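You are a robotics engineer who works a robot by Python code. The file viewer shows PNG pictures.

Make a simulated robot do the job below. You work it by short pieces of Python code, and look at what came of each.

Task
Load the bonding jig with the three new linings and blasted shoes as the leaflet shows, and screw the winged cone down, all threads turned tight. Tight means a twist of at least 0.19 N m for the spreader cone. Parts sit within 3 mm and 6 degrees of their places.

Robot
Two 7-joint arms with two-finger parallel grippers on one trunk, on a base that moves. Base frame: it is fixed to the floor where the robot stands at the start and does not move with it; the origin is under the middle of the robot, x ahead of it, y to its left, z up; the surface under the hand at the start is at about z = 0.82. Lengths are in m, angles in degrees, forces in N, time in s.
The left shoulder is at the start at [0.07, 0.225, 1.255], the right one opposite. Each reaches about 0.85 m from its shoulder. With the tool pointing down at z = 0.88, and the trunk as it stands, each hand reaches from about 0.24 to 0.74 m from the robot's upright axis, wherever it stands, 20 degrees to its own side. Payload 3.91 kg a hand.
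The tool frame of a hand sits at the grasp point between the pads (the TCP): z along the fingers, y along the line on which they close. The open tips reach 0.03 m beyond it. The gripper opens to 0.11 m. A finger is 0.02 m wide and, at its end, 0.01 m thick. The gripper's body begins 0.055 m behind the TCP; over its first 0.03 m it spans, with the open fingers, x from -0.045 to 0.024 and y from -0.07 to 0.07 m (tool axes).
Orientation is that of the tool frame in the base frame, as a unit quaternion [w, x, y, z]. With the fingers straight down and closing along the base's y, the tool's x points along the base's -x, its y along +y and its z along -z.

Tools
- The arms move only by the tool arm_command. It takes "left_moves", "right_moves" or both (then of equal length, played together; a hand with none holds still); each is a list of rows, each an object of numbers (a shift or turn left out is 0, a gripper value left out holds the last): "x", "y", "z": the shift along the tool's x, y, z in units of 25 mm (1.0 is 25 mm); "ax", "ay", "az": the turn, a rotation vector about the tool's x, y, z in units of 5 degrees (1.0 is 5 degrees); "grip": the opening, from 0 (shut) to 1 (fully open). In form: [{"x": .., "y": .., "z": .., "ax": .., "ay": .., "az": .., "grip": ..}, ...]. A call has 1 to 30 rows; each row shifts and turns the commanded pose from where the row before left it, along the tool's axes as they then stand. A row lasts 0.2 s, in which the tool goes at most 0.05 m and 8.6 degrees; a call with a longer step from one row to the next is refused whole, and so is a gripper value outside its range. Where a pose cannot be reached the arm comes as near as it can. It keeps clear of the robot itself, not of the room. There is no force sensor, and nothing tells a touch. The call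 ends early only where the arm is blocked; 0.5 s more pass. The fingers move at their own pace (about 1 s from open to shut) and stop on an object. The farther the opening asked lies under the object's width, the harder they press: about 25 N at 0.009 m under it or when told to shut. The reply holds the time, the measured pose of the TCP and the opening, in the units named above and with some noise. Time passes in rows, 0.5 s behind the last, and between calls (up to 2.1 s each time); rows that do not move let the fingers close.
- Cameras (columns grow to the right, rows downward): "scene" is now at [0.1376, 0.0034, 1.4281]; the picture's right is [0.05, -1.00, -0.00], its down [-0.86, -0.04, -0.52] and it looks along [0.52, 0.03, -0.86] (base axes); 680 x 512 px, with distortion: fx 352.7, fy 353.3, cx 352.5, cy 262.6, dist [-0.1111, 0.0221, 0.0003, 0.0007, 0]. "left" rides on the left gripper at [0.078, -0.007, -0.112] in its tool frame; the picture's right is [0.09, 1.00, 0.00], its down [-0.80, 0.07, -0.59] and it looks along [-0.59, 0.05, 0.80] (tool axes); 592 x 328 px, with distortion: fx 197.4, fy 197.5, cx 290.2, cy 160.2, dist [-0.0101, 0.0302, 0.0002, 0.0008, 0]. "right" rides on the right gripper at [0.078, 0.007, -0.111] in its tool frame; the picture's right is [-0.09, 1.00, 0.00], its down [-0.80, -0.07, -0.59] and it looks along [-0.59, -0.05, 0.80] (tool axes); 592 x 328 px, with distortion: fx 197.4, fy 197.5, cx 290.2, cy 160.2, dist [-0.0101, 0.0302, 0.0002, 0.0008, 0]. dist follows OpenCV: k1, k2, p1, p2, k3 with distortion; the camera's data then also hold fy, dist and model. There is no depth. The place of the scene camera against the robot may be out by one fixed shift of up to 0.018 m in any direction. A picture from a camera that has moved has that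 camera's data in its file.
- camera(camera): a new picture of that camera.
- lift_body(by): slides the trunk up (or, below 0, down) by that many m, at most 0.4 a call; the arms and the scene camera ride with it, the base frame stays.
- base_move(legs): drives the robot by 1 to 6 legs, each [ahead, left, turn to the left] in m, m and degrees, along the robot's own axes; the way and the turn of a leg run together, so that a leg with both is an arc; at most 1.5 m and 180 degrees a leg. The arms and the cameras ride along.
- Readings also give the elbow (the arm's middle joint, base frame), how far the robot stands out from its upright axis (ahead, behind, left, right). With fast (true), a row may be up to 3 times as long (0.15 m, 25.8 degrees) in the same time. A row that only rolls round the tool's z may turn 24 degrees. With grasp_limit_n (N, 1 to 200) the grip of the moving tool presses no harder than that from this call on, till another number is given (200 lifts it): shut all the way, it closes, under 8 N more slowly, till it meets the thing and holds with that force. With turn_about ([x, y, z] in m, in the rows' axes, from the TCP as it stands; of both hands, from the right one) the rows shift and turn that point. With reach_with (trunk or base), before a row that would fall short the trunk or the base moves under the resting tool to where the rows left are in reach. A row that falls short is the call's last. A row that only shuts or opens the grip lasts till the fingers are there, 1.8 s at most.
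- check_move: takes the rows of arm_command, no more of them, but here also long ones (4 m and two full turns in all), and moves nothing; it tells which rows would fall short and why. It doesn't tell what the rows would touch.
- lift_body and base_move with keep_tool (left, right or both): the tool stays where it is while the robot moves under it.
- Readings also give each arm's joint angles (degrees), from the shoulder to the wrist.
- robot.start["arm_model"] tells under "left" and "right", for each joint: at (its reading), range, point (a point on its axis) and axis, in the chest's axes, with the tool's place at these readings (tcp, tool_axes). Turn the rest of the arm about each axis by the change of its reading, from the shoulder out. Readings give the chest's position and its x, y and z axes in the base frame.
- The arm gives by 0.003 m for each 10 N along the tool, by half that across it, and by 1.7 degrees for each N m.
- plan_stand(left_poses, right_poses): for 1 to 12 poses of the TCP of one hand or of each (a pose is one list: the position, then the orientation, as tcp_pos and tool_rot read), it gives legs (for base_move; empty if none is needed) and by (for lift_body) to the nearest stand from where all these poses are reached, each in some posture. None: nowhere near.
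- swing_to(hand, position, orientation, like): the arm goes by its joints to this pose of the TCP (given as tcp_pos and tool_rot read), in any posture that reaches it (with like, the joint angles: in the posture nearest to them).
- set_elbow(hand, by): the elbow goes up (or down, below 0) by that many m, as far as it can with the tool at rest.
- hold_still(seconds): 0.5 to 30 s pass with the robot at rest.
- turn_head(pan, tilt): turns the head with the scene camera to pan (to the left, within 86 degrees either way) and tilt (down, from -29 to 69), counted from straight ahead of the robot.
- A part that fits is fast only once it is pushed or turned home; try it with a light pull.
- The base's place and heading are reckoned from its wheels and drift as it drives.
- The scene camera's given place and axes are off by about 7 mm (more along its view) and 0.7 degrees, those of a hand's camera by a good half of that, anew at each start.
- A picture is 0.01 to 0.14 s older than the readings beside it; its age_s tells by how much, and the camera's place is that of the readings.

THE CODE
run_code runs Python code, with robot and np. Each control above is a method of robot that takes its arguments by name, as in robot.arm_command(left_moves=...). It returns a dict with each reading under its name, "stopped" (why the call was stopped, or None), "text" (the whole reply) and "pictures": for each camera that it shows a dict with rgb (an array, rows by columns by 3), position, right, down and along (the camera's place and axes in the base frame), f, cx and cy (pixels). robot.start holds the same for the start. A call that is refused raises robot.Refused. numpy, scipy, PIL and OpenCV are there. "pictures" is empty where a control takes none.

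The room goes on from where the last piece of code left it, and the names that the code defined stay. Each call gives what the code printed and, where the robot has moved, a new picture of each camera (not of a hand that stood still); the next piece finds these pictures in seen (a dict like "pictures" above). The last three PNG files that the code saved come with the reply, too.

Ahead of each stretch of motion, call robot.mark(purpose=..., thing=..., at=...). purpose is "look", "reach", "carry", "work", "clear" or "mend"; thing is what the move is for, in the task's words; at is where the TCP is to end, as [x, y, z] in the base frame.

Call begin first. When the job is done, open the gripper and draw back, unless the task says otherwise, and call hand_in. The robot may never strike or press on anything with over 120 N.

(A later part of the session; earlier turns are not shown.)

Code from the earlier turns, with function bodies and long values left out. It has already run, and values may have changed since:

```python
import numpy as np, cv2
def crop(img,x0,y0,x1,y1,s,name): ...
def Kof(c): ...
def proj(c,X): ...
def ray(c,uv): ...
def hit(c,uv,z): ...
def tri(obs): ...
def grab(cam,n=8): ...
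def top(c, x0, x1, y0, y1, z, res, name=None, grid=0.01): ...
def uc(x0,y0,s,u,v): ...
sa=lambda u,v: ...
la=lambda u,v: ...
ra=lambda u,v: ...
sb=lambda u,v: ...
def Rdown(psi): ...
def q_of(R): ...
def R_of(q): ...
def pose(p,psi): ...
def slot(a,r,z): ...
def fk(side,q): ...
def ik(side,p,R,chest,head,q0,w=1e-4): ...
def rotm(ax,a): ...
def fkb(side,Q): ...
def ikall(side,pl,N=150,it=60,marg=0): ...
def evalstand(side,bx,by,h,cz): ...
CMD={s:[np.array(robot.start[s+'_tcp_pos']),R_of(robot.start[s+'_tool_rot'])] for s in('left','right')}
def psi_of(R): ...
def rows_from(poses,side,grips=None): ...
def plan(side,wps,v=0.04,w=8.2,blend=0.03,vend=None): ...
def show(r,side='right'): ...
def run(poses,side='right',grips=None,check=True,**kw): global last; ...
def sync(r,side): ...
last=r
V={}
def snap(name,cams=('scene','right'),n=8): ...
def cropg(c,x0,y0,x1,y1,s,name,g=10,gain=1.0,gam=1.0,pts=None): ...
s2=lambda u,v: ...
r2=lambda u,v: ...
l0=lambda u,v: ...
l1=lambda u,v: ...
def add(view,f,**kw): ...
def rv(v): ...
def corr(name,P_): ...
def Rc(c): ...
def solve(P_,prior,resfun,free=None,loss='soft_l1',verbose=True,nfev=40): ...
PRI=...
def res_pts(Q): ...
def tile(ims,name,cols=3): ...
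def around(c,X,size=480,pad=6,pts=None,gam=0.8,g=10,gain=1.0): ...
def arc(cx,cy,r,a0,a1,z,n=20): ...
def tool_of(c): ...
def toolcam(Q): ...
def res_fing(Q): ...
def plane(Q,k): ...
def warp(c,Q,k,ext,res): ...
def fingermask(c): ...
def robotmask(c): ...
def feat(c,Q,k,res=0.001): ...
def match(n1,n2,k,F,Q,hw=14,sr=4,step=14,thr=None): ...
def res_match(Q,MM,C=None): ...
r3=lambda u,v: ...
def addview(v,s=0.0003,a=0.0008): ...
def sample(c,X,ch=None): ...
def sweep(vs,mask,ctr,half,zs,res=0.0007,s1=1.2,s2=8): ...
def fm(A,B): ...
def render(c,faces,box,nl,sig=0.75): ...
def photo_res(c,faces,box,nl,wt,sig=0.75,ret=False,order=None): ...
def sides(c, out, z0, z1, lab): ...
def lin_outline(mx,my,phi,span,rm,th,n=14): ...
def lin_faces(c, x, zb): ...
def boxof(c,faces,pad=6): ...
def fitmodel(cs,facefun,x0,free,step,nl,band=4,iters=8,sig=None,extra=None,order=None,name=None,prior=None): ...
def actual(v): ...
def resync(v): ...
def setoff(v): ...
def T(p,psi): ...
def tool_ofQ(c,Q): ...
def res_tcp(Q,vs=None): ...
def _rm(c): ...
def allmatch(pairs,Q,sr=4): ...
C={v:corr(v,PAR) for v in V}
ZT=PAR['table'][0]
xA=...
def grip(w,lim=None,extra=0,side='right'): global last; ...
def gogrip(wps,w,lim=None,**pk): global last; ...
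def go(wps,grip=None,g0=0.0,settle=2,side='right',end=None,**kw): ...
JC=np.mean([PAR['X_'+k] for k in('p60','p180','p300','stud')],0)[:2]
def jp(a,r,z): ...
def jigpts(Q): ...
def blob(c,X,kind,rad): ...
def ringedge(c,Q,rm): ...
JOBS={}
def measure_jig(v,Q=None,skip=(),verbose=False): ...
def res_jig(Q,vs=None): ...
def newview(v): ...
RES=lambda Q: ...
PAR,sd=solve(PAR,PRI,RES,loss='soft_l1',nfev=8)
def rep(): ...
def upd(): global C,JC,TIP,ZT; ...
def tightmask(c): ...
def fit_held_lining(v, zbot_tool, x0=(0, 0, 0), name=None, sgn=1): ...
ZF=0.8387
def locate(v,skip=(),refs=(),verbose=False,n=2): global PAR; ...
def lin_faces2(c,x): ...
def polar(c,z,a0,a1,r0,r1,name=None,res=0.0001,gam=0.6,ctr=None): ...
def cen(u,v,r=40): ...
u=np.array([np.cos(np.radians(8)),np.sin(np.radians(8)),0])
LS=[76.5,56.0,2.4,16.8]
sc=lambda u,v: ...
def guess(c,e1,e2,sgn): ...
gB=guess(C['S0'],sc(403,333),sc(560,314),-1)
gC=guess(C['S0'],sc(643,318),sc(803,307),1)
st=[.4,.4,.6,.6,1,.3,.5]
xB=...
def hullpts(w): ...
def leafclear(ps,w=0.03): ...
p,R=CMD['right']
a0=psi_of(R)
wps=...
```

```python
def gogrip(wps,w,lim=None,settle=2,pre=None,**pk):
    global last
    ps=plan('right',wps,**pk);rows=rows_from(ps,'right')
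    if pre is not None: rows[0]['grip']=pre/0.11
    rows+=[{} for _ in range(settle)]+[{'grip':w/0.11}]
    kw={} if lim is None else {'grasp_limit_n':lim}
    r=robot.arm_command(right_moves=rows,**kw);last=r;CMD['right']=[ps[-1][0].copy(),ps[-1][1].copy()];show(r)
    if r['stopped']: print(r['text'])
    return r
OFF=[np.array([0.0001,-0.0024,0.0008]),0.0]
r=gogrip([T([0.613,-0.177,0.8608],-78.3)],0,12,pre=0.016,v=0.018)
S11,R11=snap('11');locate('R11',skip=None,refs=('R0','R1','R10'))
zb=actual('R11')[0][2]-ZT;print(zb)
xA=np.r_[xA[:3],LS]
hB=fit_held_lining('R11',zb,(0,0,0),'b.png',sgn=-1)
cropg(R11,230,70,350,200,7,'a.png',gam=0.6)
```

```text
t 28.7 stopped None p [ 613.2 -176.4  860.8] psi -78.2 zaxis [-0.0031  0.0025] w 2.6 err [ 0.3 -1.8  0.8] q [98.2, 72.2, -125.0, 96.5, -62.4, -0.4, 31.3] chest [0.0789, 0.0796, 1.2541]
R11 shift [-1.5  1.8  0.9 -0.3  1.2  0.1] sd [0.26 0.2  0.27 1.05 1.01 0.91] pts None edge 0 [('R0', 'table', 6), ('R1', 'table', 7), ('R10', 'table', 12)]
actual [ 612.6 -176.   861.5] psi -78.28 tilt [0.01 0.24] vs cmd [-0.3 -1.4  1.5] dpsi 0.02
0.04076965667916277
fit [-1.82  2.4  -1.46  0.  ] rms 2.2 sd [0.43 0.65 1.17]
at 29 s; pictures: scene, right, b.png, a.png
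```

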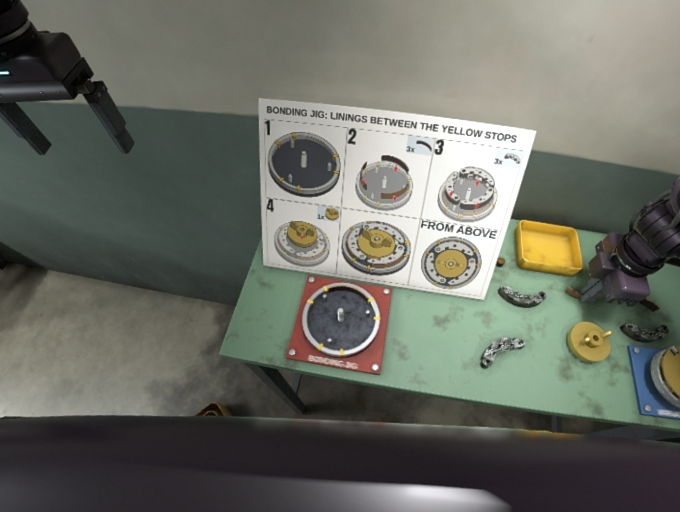

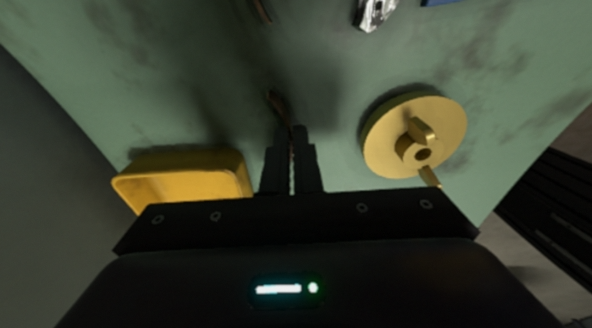

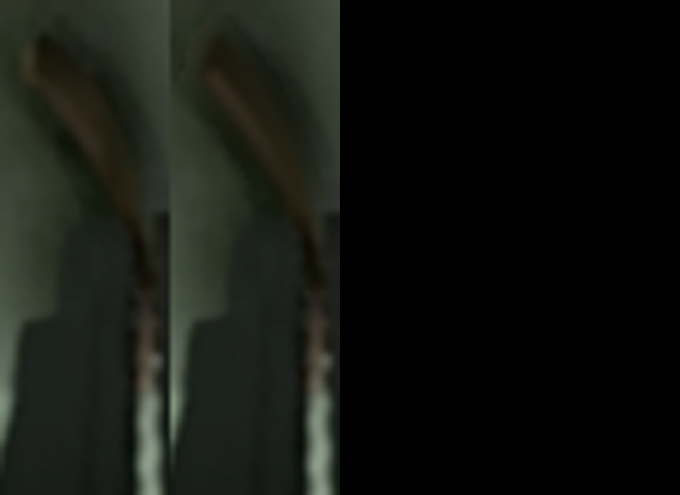

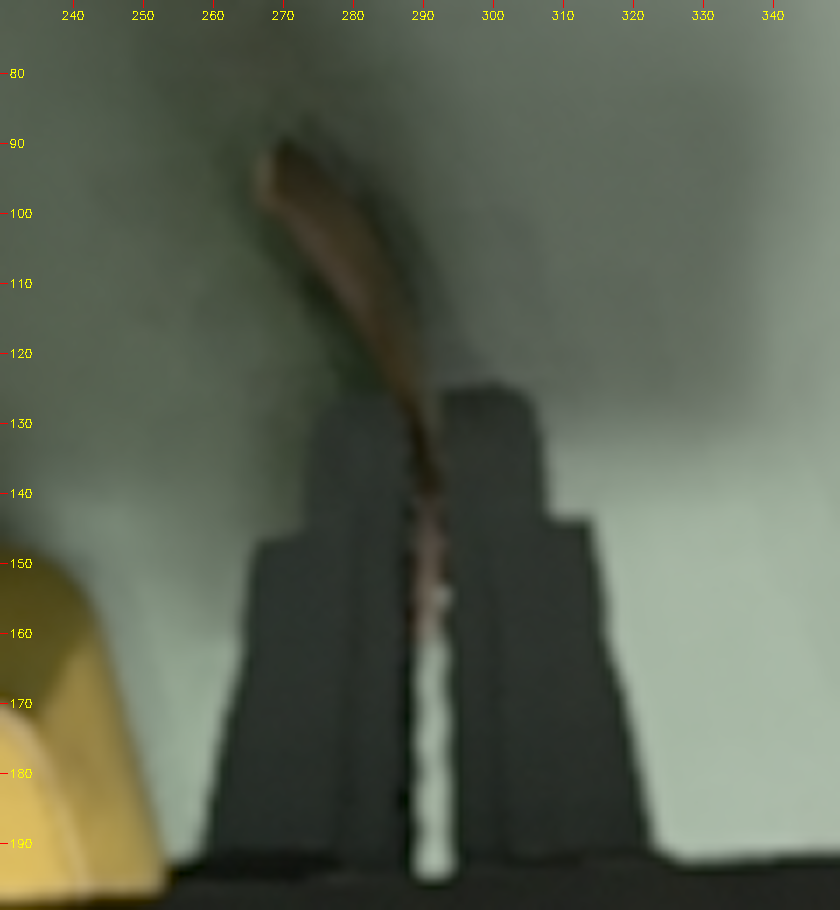

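```python
OFF=[np.array([0.0,-0.0018,0.0007]),0.05]
p,R=CMD['right'];a0=psi_of(R)
a=247.05+0.5;tg=jp(a,0.0535,0.897)
wps=[(p+[0,0,0.08],a0),([0.46,0.02,0.94],-45),T(tg+[0,0,0.028],a+90-360),T(tg,a+90-360)]
print(leafclear(plan('right',wps,blend=0.035),0.003))
robot.mark(purpose='carry',thing='second lining',at=list(jp(a,0.056,0.88)))
r=go(wps,blend=0.035,v=0.036)
S12,R12=snap('12');p,R=locate('R12',verbose=True)
cropg(R12,150,10,400,200,5,'a.png',gam=0.6)
hB=fit_held_lining('R12',zb,(0,0,0),'b.png',sgn=-1)
```

```text
0.05067696833449543
t 33.4 stopped None p [380.6 182.9 899.1] psi -22.5 zaxis [-0.0016  0.0024] w 2.3 err [ 0.4 -2.   2.8] q [94.4, 11.7, -113.0, 114.7, -67.9, -5.4, 53.2] chest [0.0788, 0.0822, 1.2574]
st326 (array([231.1,  55.3]), np.float64(43.1), array([-0.08,  0.05]))
st52 (array([158.1, 116.1]), np.float64(27.1), array([1.43, 1.89]))
st85 (array([178.8, 151.3]), np.float64(42.6), array([ 0.01, -0.36]))
st292 (array([277.4,  77.6]), np.float64(42.6), array([ 0.18, -0.31]))
p60 (array([177.8, 133. ]), np.float64(22.2), array([-0.47,  0.4 ]))
p300 (array([254.6,  89.5]), np.float64(21.4), array([-0.17,  0.34]))
stud (array([224.8, 147.2]), np.float64(47.0), array([0.02, 0.07]))
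bfl None
bnr (array([337.1, 131.1]), np.float64(76.1), array([ 0.95, -0.33]))
R12 shift [ 0.3  1.3  0.3  0.1  0.4 -0.4] sd [0.1  0.13 0.2  1.   1.01 0.93] pts ['st326', 'st52', 'st85', 'st292', 'p60', 'p300', 'stud', 'bnr'] edge 49 []
actual [382.6 182.9 899.3] psi -22.50 tilt [-0.02  0.24] vs cmd [ 2.4 -2.   3. ] dpsi 0.00
fit [-0.78  0.66  1.99  0.  ] rms 3.4 sd [0.21 0.26 0.49]
at 33 s; pictures: scene, right, a.png, b.png
```

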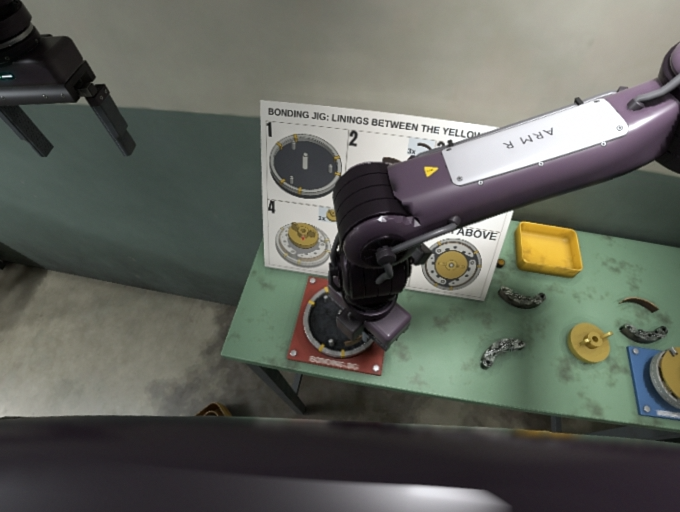

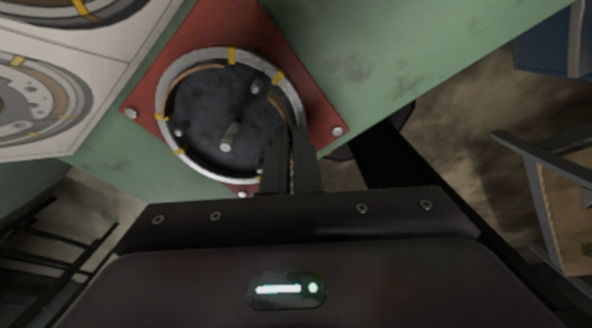

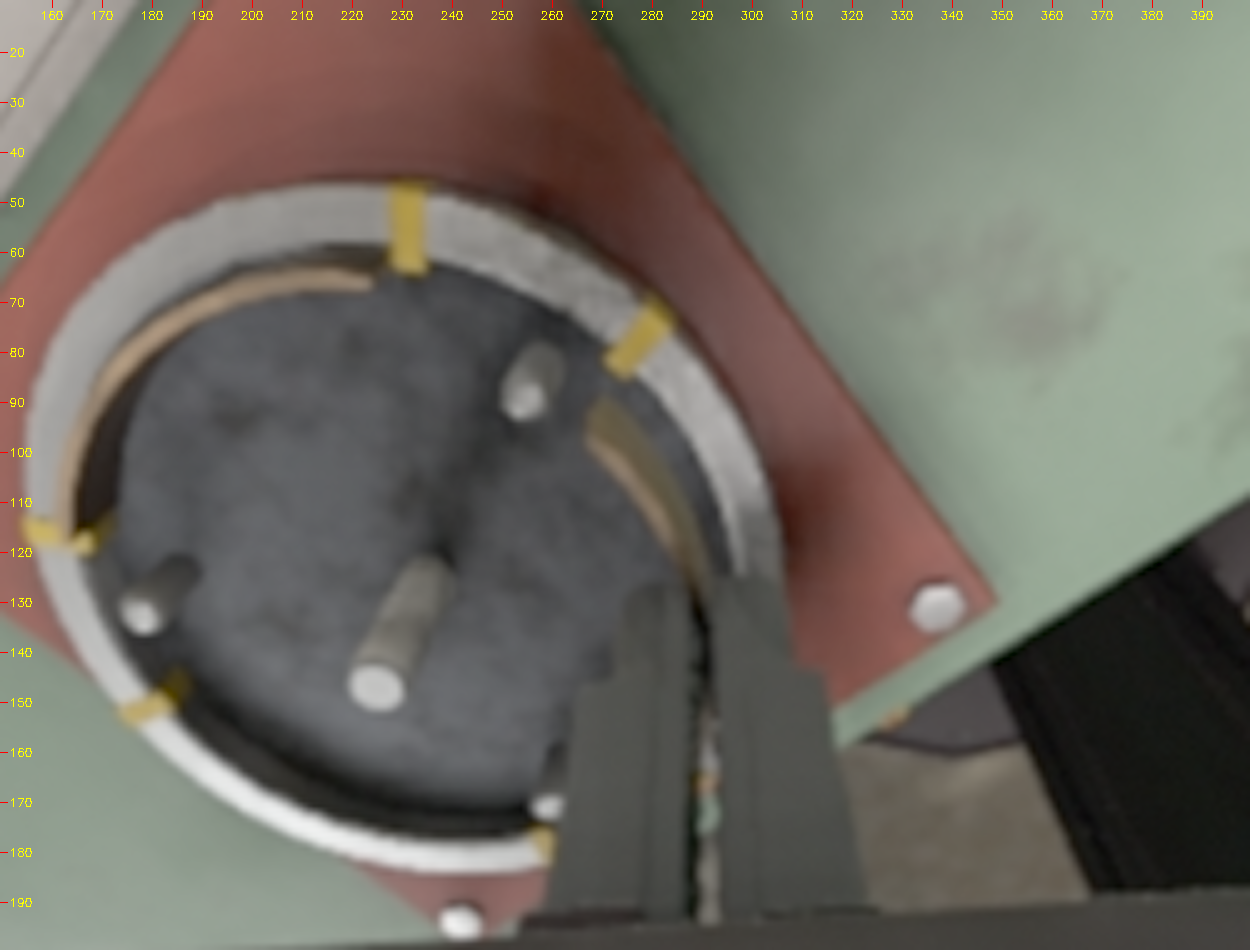

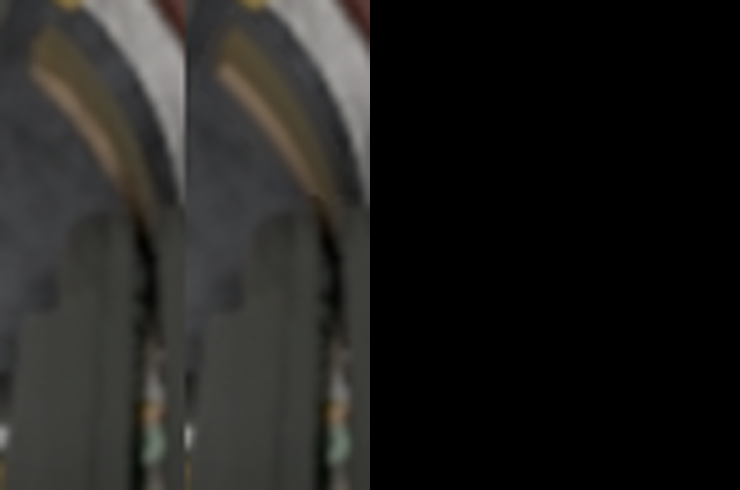

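```python
tile([polar(C['R12'],ZF+h,-45,60,.046,.066) for h in(.016,.018)]+[polar(C['R12'],.8478,-45,60,.046,.068),polar(C['R12'],ZF,-45,60,.046,.066),polar(corr('S10',PAR),ZF+.016,-45,60,.046,.066)],'a.png',1)
```

```text
at 33 s; pictures: a.png
```

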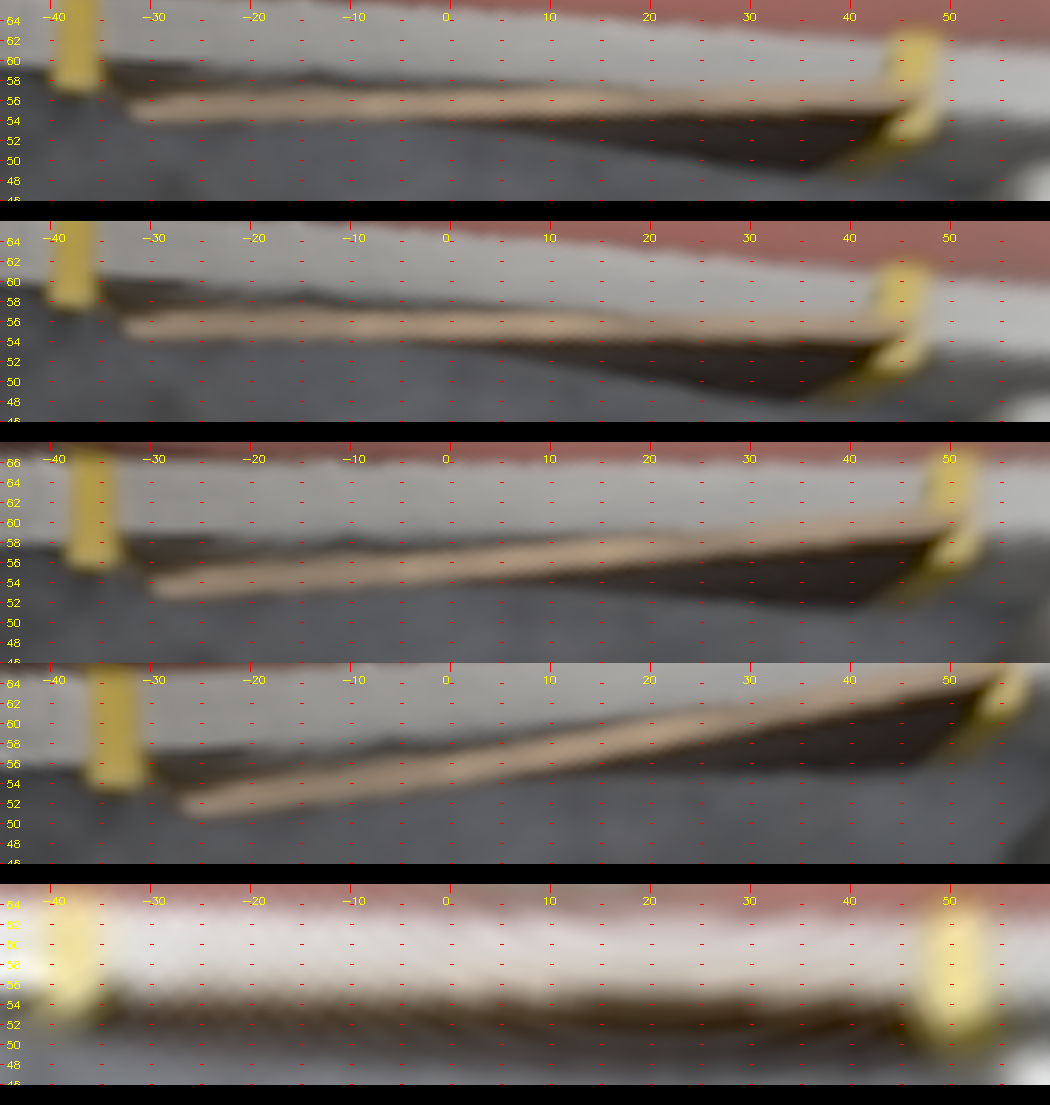

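```python
OFF=[np.array([0.0016,-0.002,0.001]),0.0]
a=246.8
r=go([T(jp(a,0.0545,ZF+zb+0.010),a-270),T(jp(a,0.0552,ZF+zb+0.0003),a-270)],v=0.008,blend=0.003,settle=4)
def jrel(p): return 'r %.2f ang %.2f'%(np.hypot(*(p[:2]-JC))*1e3,np.degrees(np.arctan2(*(p[:2]-JC)[::-1]))%360)
S13,R13=snap('13');p,R=locate('R13',skip=('st52','st292','p300','p180','st203','st168'));print(jrel(p))
tile([polar(C['R13'],ZF+h,195,310,.046,.066) for h in(.016,)]+[polar(C['R13'],.8478,195,310,.046,.068)],'a.png',1)
cropg(R13,230,60,330,160,9,'b.png',5,gam=0.55)
```

```text
t 35.1 stopped None p [378.9 181.7 881.7] psi -23.2 zaxis [0.0063 0.0008] w 2.3 err [ 1.7 -2.1  2.9] q [92.2, 10.7, -114.6, 113.3, -66.9, -7.7, 53.3] chest [0.0767, 0.082, 1.2575]
R13 shift [ 1.5 -0.1 -0.9  0.5 -0.4 -0.5] sd [0.1  0.14 0.2  0.96 1.02 0.96] pts ['st326', 'st85', 'p60', 'stud', 'bnr'] edge 46 []
actual [379.5 182.  882.5] psi -23.22 tilt [0.28 0.04] vs cmd [ 2.3 -1.8  3.8] dpsi -0.02
r 54.71 ang 247.39
at 35 s; pictures: scene, right, a.png, b.png
```

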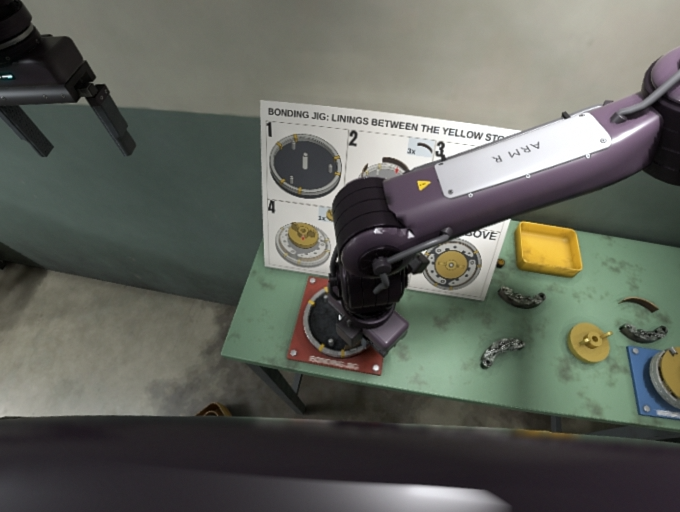

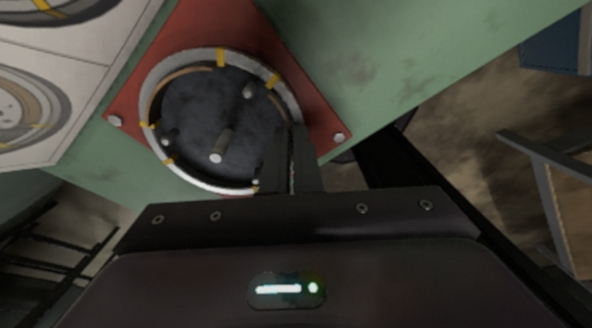

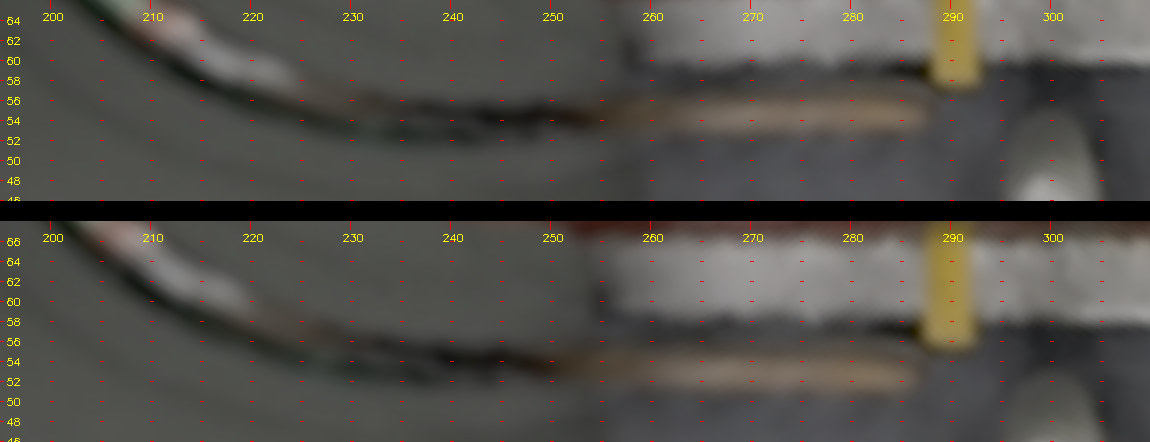

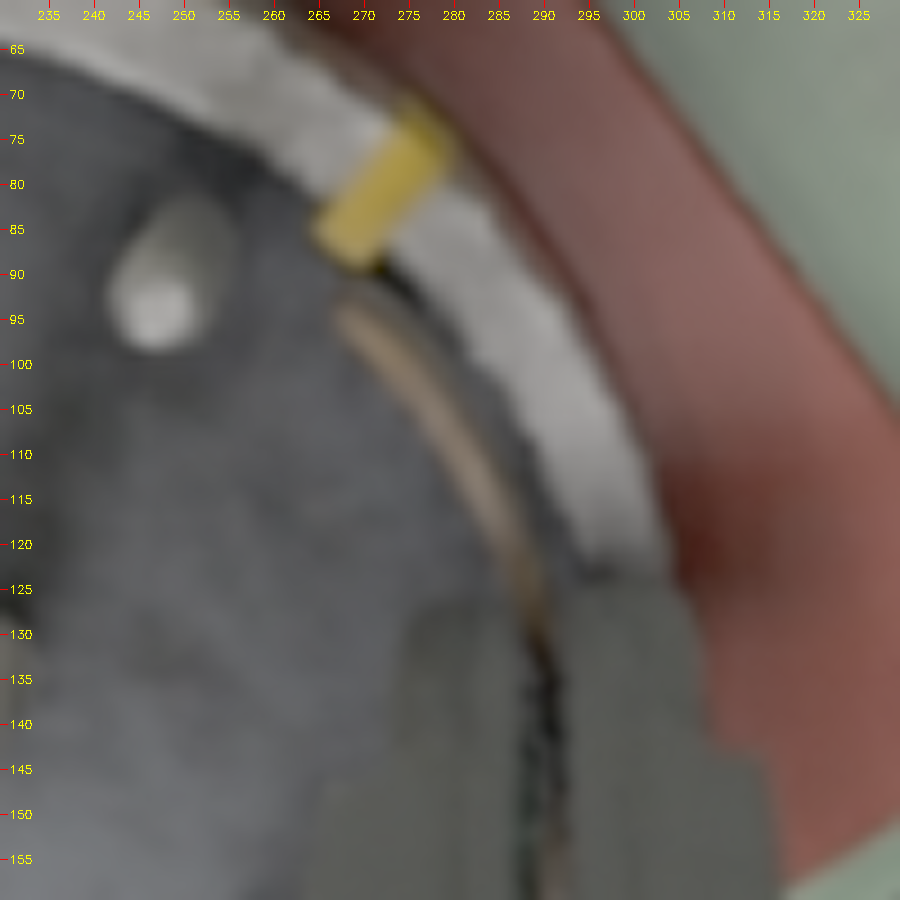

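```python
newview('S13');measure_jig('S13',skip=('st292','st326','st203','p300','bfr','st52','stud','p60'));JOBS['S13']['e']=None
M=allmatch([('S2','S13'),('S6','S13')],PAR)
PAR,sd=solve(PAR,PRI,lambda Q:np.r_[res_jig(Q,['S13']),res_match(Q,M)/1.5],free=['v_S13']);upd()
S13b=grab('scene',24);V['S13']['rgbf']=S13b['rgbf'];upd()
pts=[arc(*JC,0.056,208,286,ZF+.016,14),arc(*JC,0.058,195,300,.8478,20)]
tile([cropg(V['S12'],325,315,385,365,12,None,5,gam=0.6),cropg(V['S13'],325,315,385,365,12,None,5,gam=0.6),cropg(V['S13'],325,315,385,365,12,None,5,gam=0.6,pts=[proj(C['S13'],p) for p in pts]),cropg(V['S10'],325,315,385,365,12,None,5,gam=0.6)],'a.png',2)
tile([cropg(V[v],250,80,310,198,8,None,5,gam=0.5) for v in('R11','R12','R13')],'b.png',3)
```

```text
cost 11.6 n 308 nfev 6
at 35 s; pictures: a.png, b.png
```

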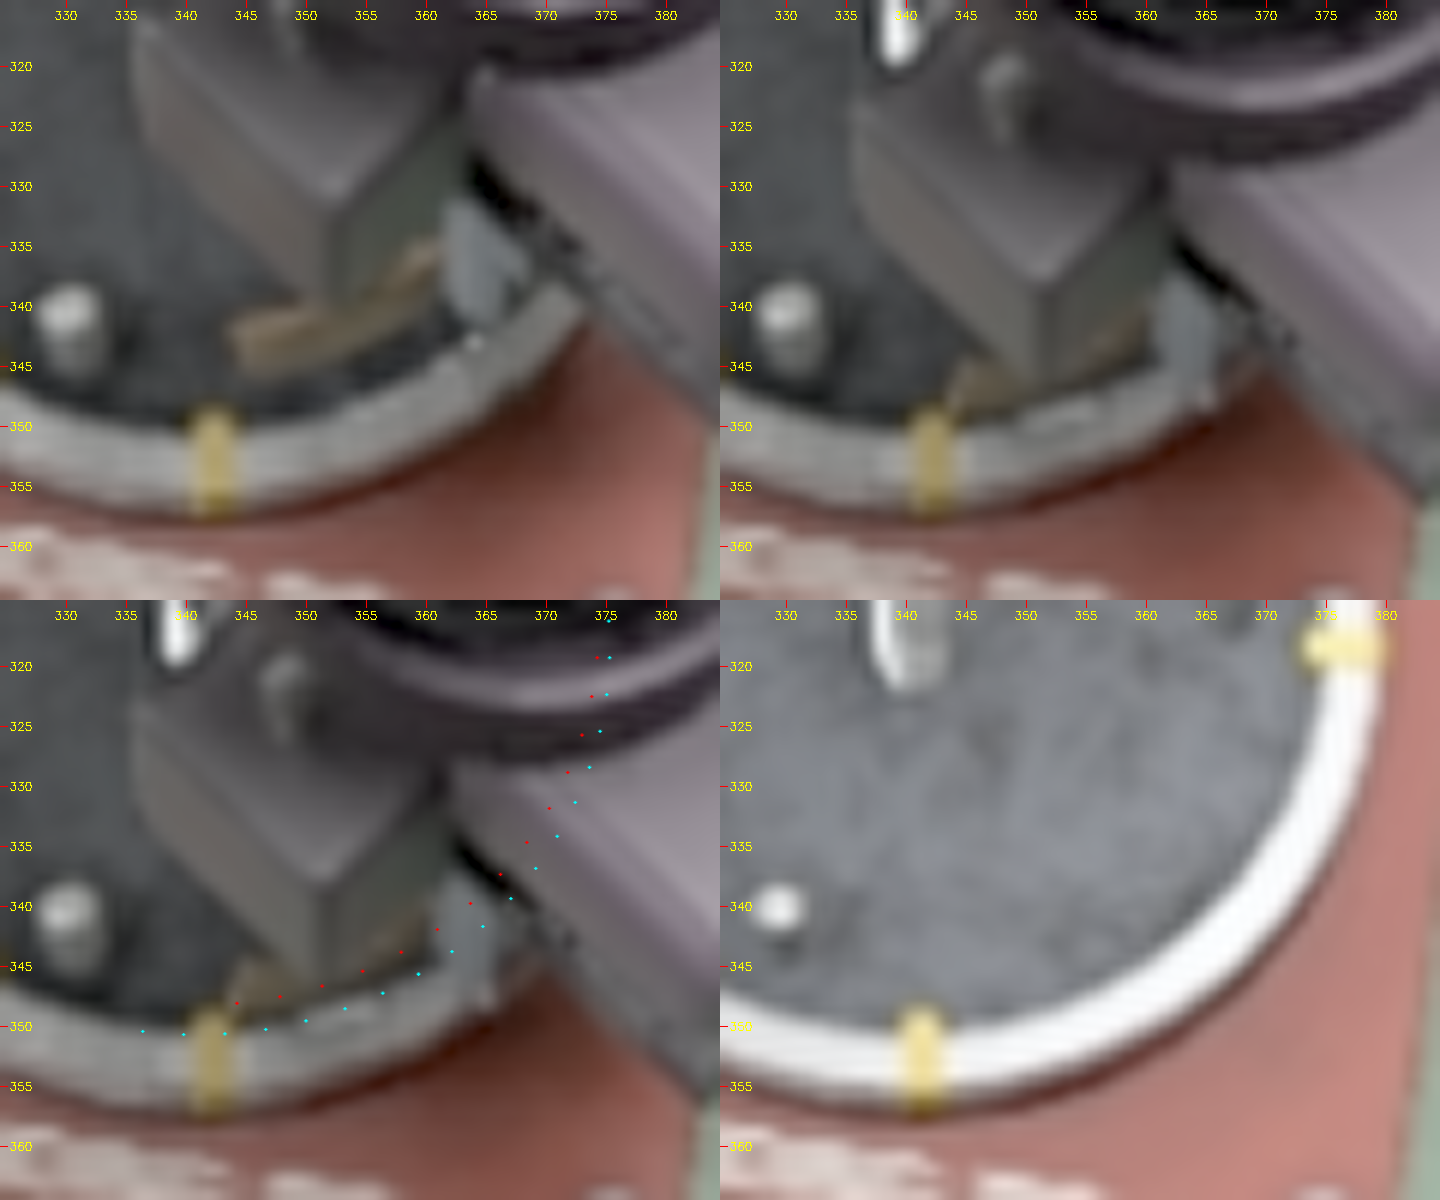

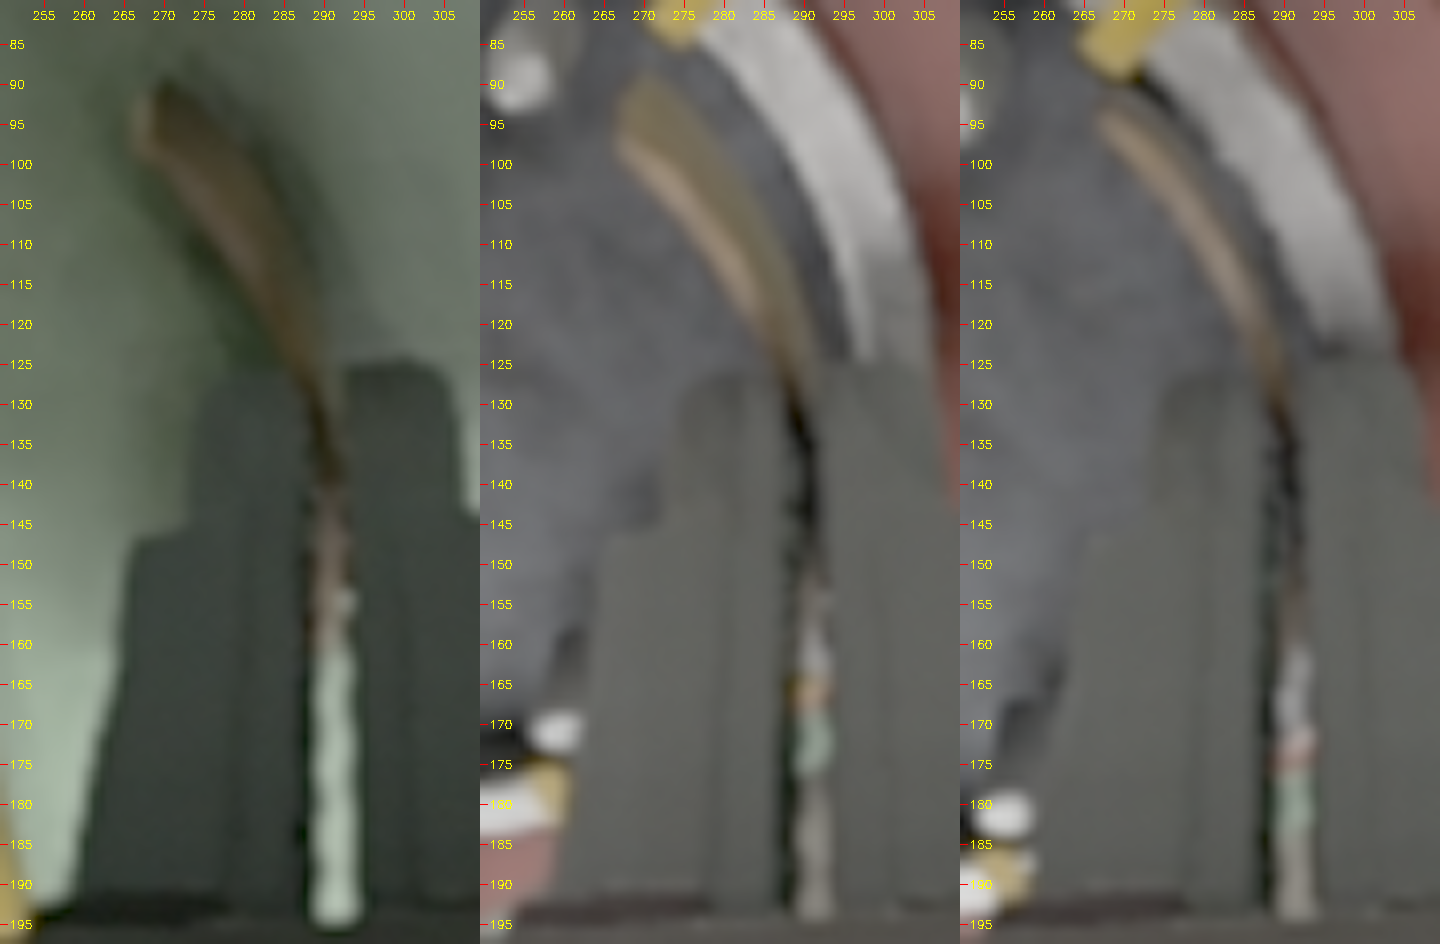

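```python
def locscene(v,skip):
    global PAR
    newview(v);measure_jig(v,skip=skip);JOBS[v]['e']=None
    M=allmatch([('S2',v),('S6',v)],PAR)
    PAR,sd=solve(PAR,PRI,lambda Q:np.r_[res_jig(Q,[v]),res_match(Q,M)/1.5],free=['v_'+v],verbose=False);upd();print(v,list(JOBS[v]['p']),np.round(PAR['v_'+v]*1e3,1))
locscene('S12',('st292','st326','p300','bfr','st52','stud','p60'))
z12=actual('R12')[0][2]-zb
tile([polar(C['S12'],z12,190,260,.042,.066),polar(C['S12'],z12+.016,190,260,.042,.066),polar(C['S12'],.848,190,260,.042,.068),polar(C['S13'],.848,190,260,.042,.068),polar(C['S13'],.864,190,260,.042,.068),polar(C['R12'],z12,245,315,.042,.066),polar(C['R12'],z12+.016,245,315,.042,.066),polar(C['R13'],ZF,245,315,.042,.066)],'a.png',2)
print(jrel(actual('R12')[0]),z12)
```

```text
S12 ['st85', 'st168', 'st203', 'p180', 'bfl', 'bnl', 'bnr'] [ 0.2  0.2  0.  -0.1  0.1  0.4]
r 52.79 ang 250.07 0.8585221200247067
at 35 s; pictures: a.png
```

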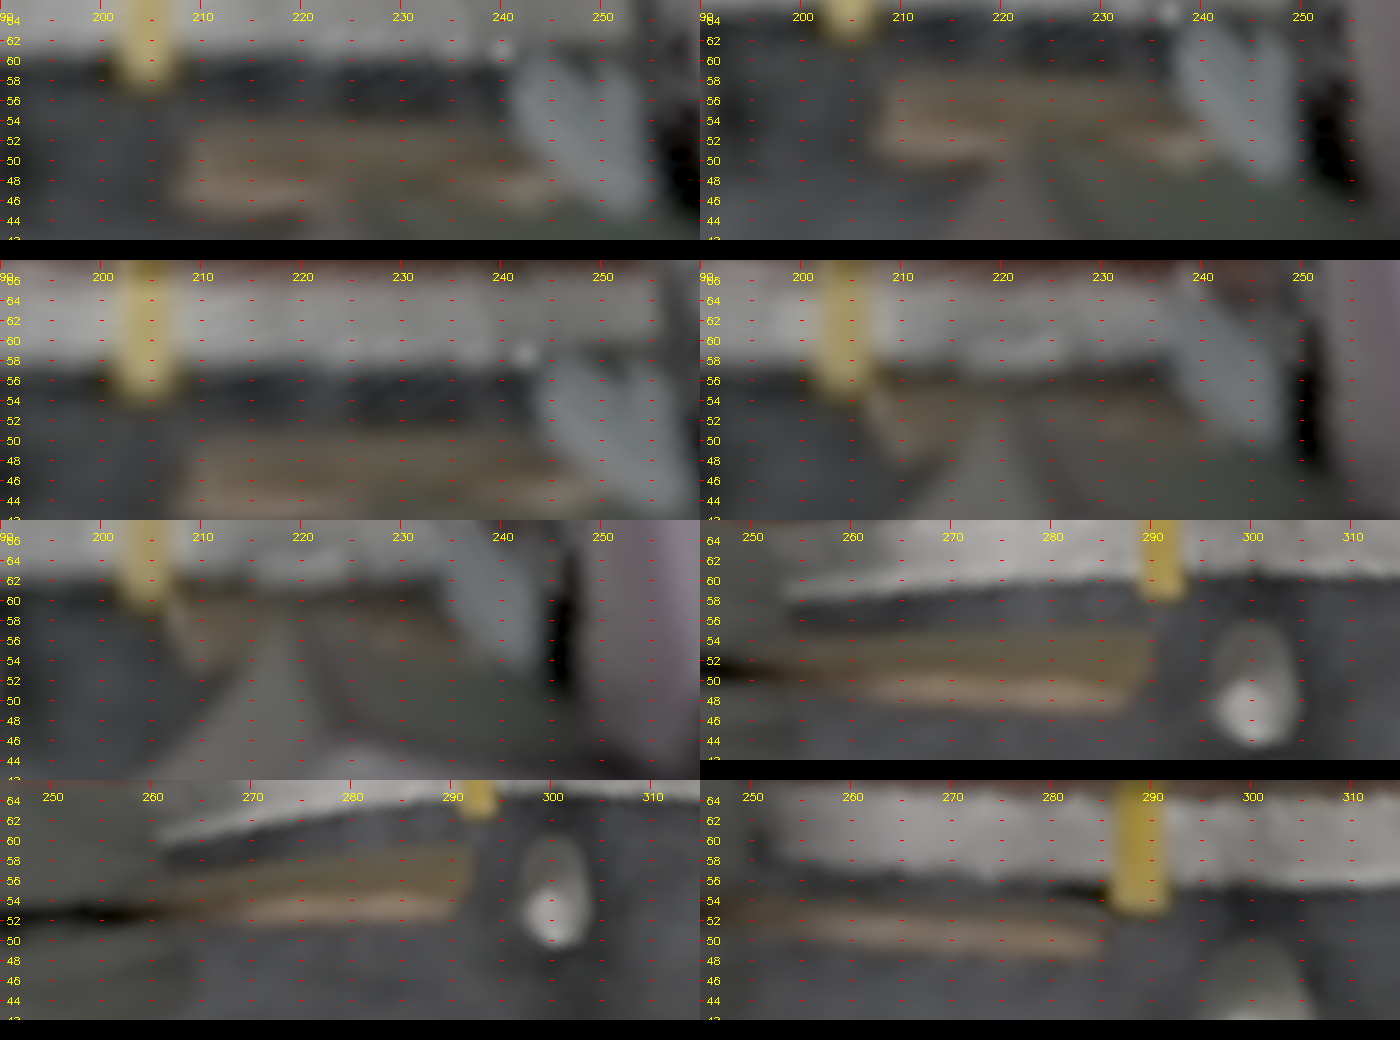

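```python
OFF=[np.array([0.002,-0.0019,0.001]),0.0]
robot.mark(purpose='mend',thing='second lining',at=list(jp(248.4,0.056,0.8795)))
r=go([T(jp(247.2,0.0547,0.8835),247-270),T(jp(248.6,0.0530,0.8835),248.4-270),T(jp(248.6,0.0532,ZF+zb),248.4-270)],v=0.0025,blend=0.001,settle=3)
S14,R14=snap('14');p,R=locate('R14',skip=('st52','st292','p300','p180','st203','st168'));print(jrel(p))
locscene('S14',('st292','st326','st203','p300','bfr','st52','stud','p60'))
tile([polar(C['R14'],ZF+.016,195,310,.044,.066),polar(C['R14'],ZF,195,310,.044,.066),polar(C['S14'],ZF+.016,195,310,.044,.068)],'a.png',1)
tile([cropg(R14,250,80,310,198,6,None,5,gam=0.5),cropg(V['S14'],325,315,385,365,12,None,5,gam=0.6)],'b.png',2)
```

```text
t 36.8 stopped None p [379.  182.2 881.6] psi -21.4 zaxis [0.0047 0.0032] w 2.3 err [-0.2 -2.7  3.1] q [92.3, 10.8, -114.6, 113.2, -66.6, -7.6, 51.5] chest [0.0764, 0.0818, 1.2575]
R14 shift [ 1.3 -0.1 -1.7 -0.2 -0.8 -0.4] sd [0.1  0.13 0.19 0.98 1.05 1.01] pts ['st326', 'st85', 'p60', 'stud', 'bnr'] edge 47 []
actual [379.7 182.4 882.5] psi -21.57 tilt [0.09 0.24] vs cmd [ 0.5 -2.5  4. ] dpsi 0.03
r 54.26 ang 247.39
S14 ['st85', 'st168', 'p180', 'bfl', 'bnl', 'bnr'] [ 0.1  0.3  0.1 -0.2  0.3  0.2]
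at 37 s; pictures: scene, a.png, b.png
```

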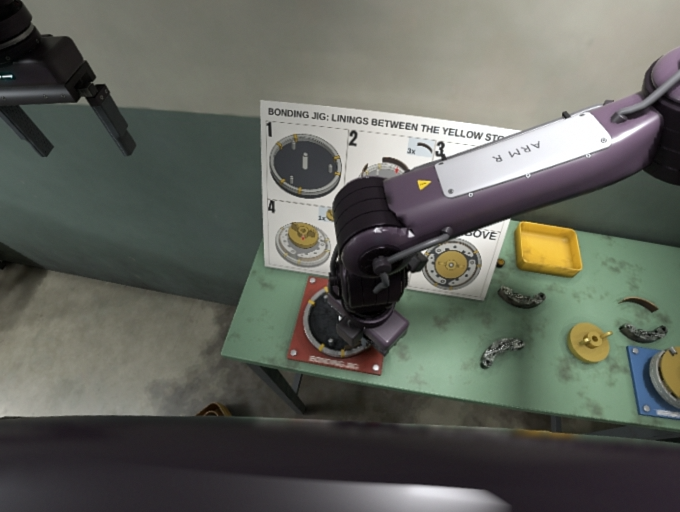

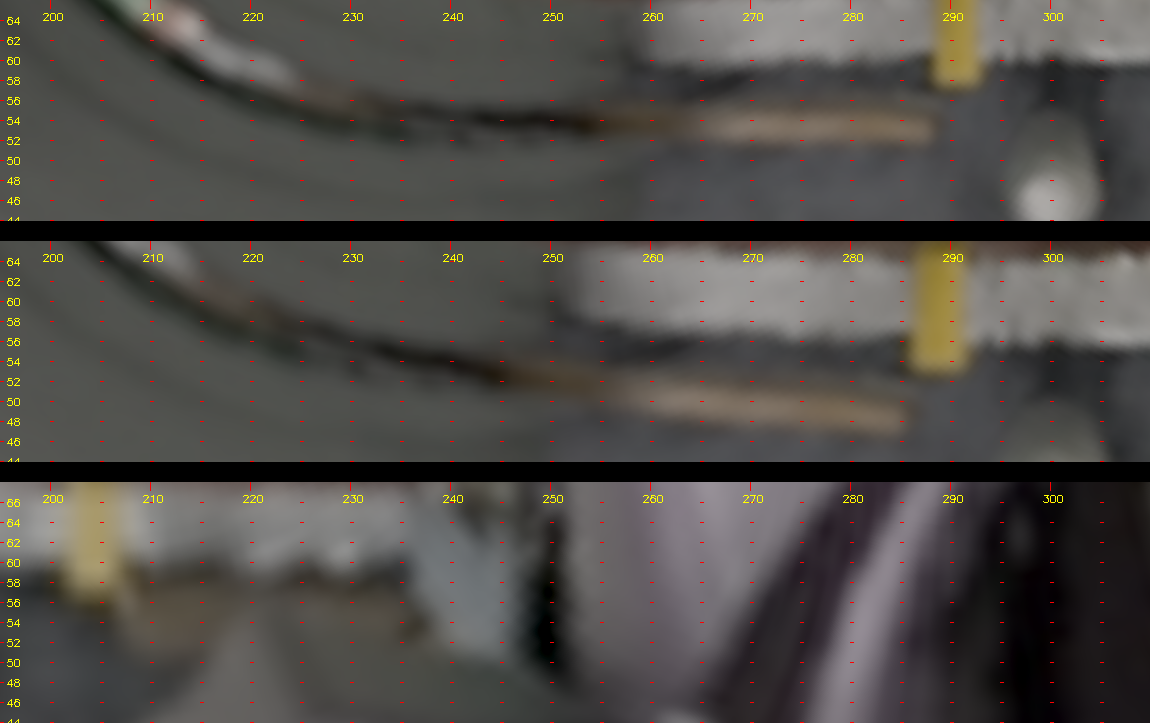

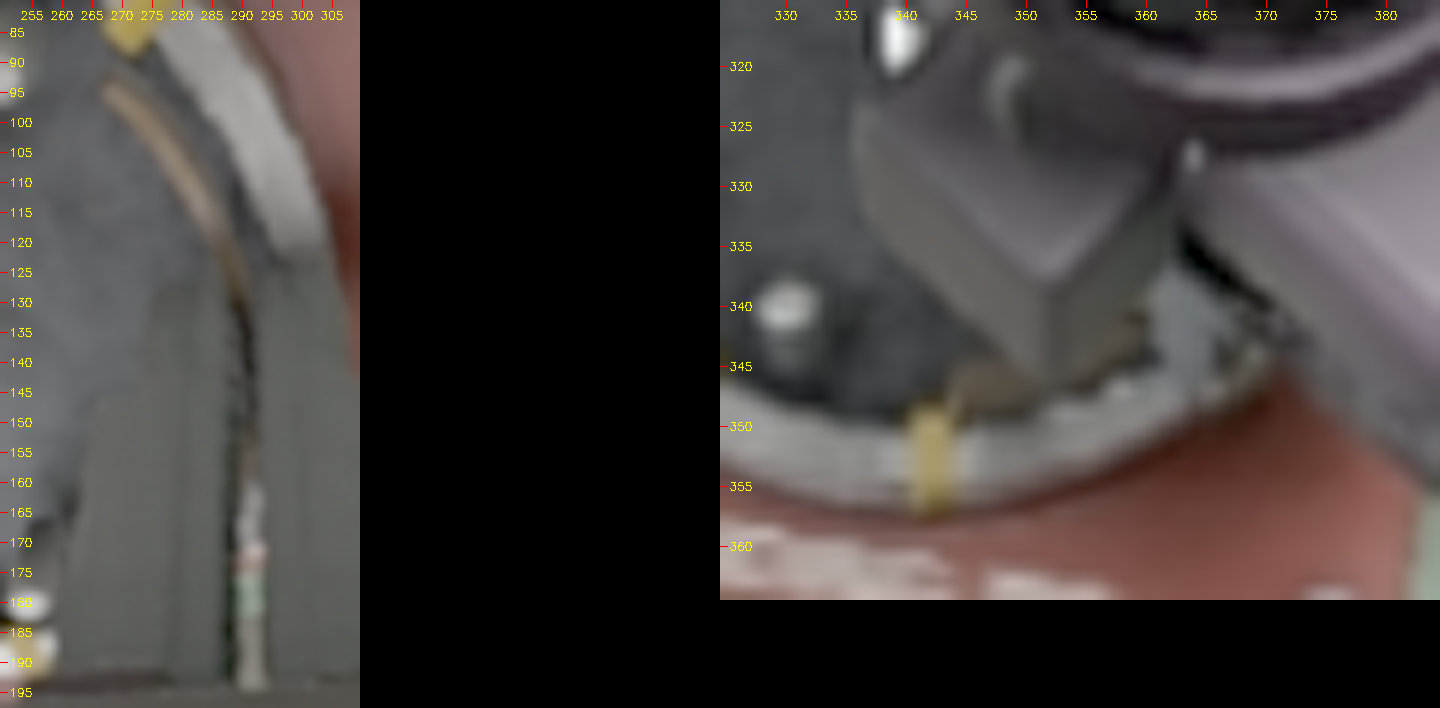

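```python
OFF=[np.array([0.0012,-0.002,0.001]),0.0]
r=go([T(jp(247.6,0.0540,0.891),247.8-270),T(jp(248.4,0.0510,0.891),247.8-270),T(jp(248.4,0.0512,ZF+zb),247.8-270)],v=0.004,blend=0.002,settle=4)
S15,R15=snap('15');p,R=locate('R15',skip=('st52','st292','p300','p180','st203','st168'));print(jrel(p))
locscene('S15',('st292','st326','st203','p300','bfr','st52','stud','p60'))
tile([polar(C['R15'],ZF+.016,195,310,.044,.066),polar(C['R15'],ZF,195,310,.044,.066),polar(C['S15'],ZF+.016,195,310,.044,.068),polar(C['S15'],ZF,195,310,.044,.068)],'a.png',1)
tile([cropg(R15,250,80,310,198,6,None,5,gam=0.5),cropg(V['S15'],325,315,385,365,12,None,5,gam=0.6)],'b.png',2)
```

```text
t 39.3 stopped None p [380.3 184.1 880.2] psi -22.1 zaxis [0.0043 0.0012] w 2.5 err [-0.2 -2.8  1.7] q [94.0, 10.1, -115.1, 113.2, -66.0, -6.1, 52.7] chest [0.0784, 0.0828, 1.2506]
R15 shift [ 1.3 -0.7 -0.6 -0.  -0.3 -1.5] sd [0.1  0.13 0.19 0.96 1.01 0.98] pts ['st326', 'st85', 'p60', 'stud', 'bnr'] edge 45 []
actual [381.5 184.9 880.3] psi -22.07 tilt [0.18 0.1 ] vs cmd [ 1.  -2.   1.9] dpsi 0.13
r 51.30 ang 248.19
S15 ['st85', 'st168', 'p180', 'bfl', 'bnl', 'bnr'] [ 0.2 -0.   0.2  0.   0.3  0.8]
at 39 s; pictures: scene, a.png, b.png
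```

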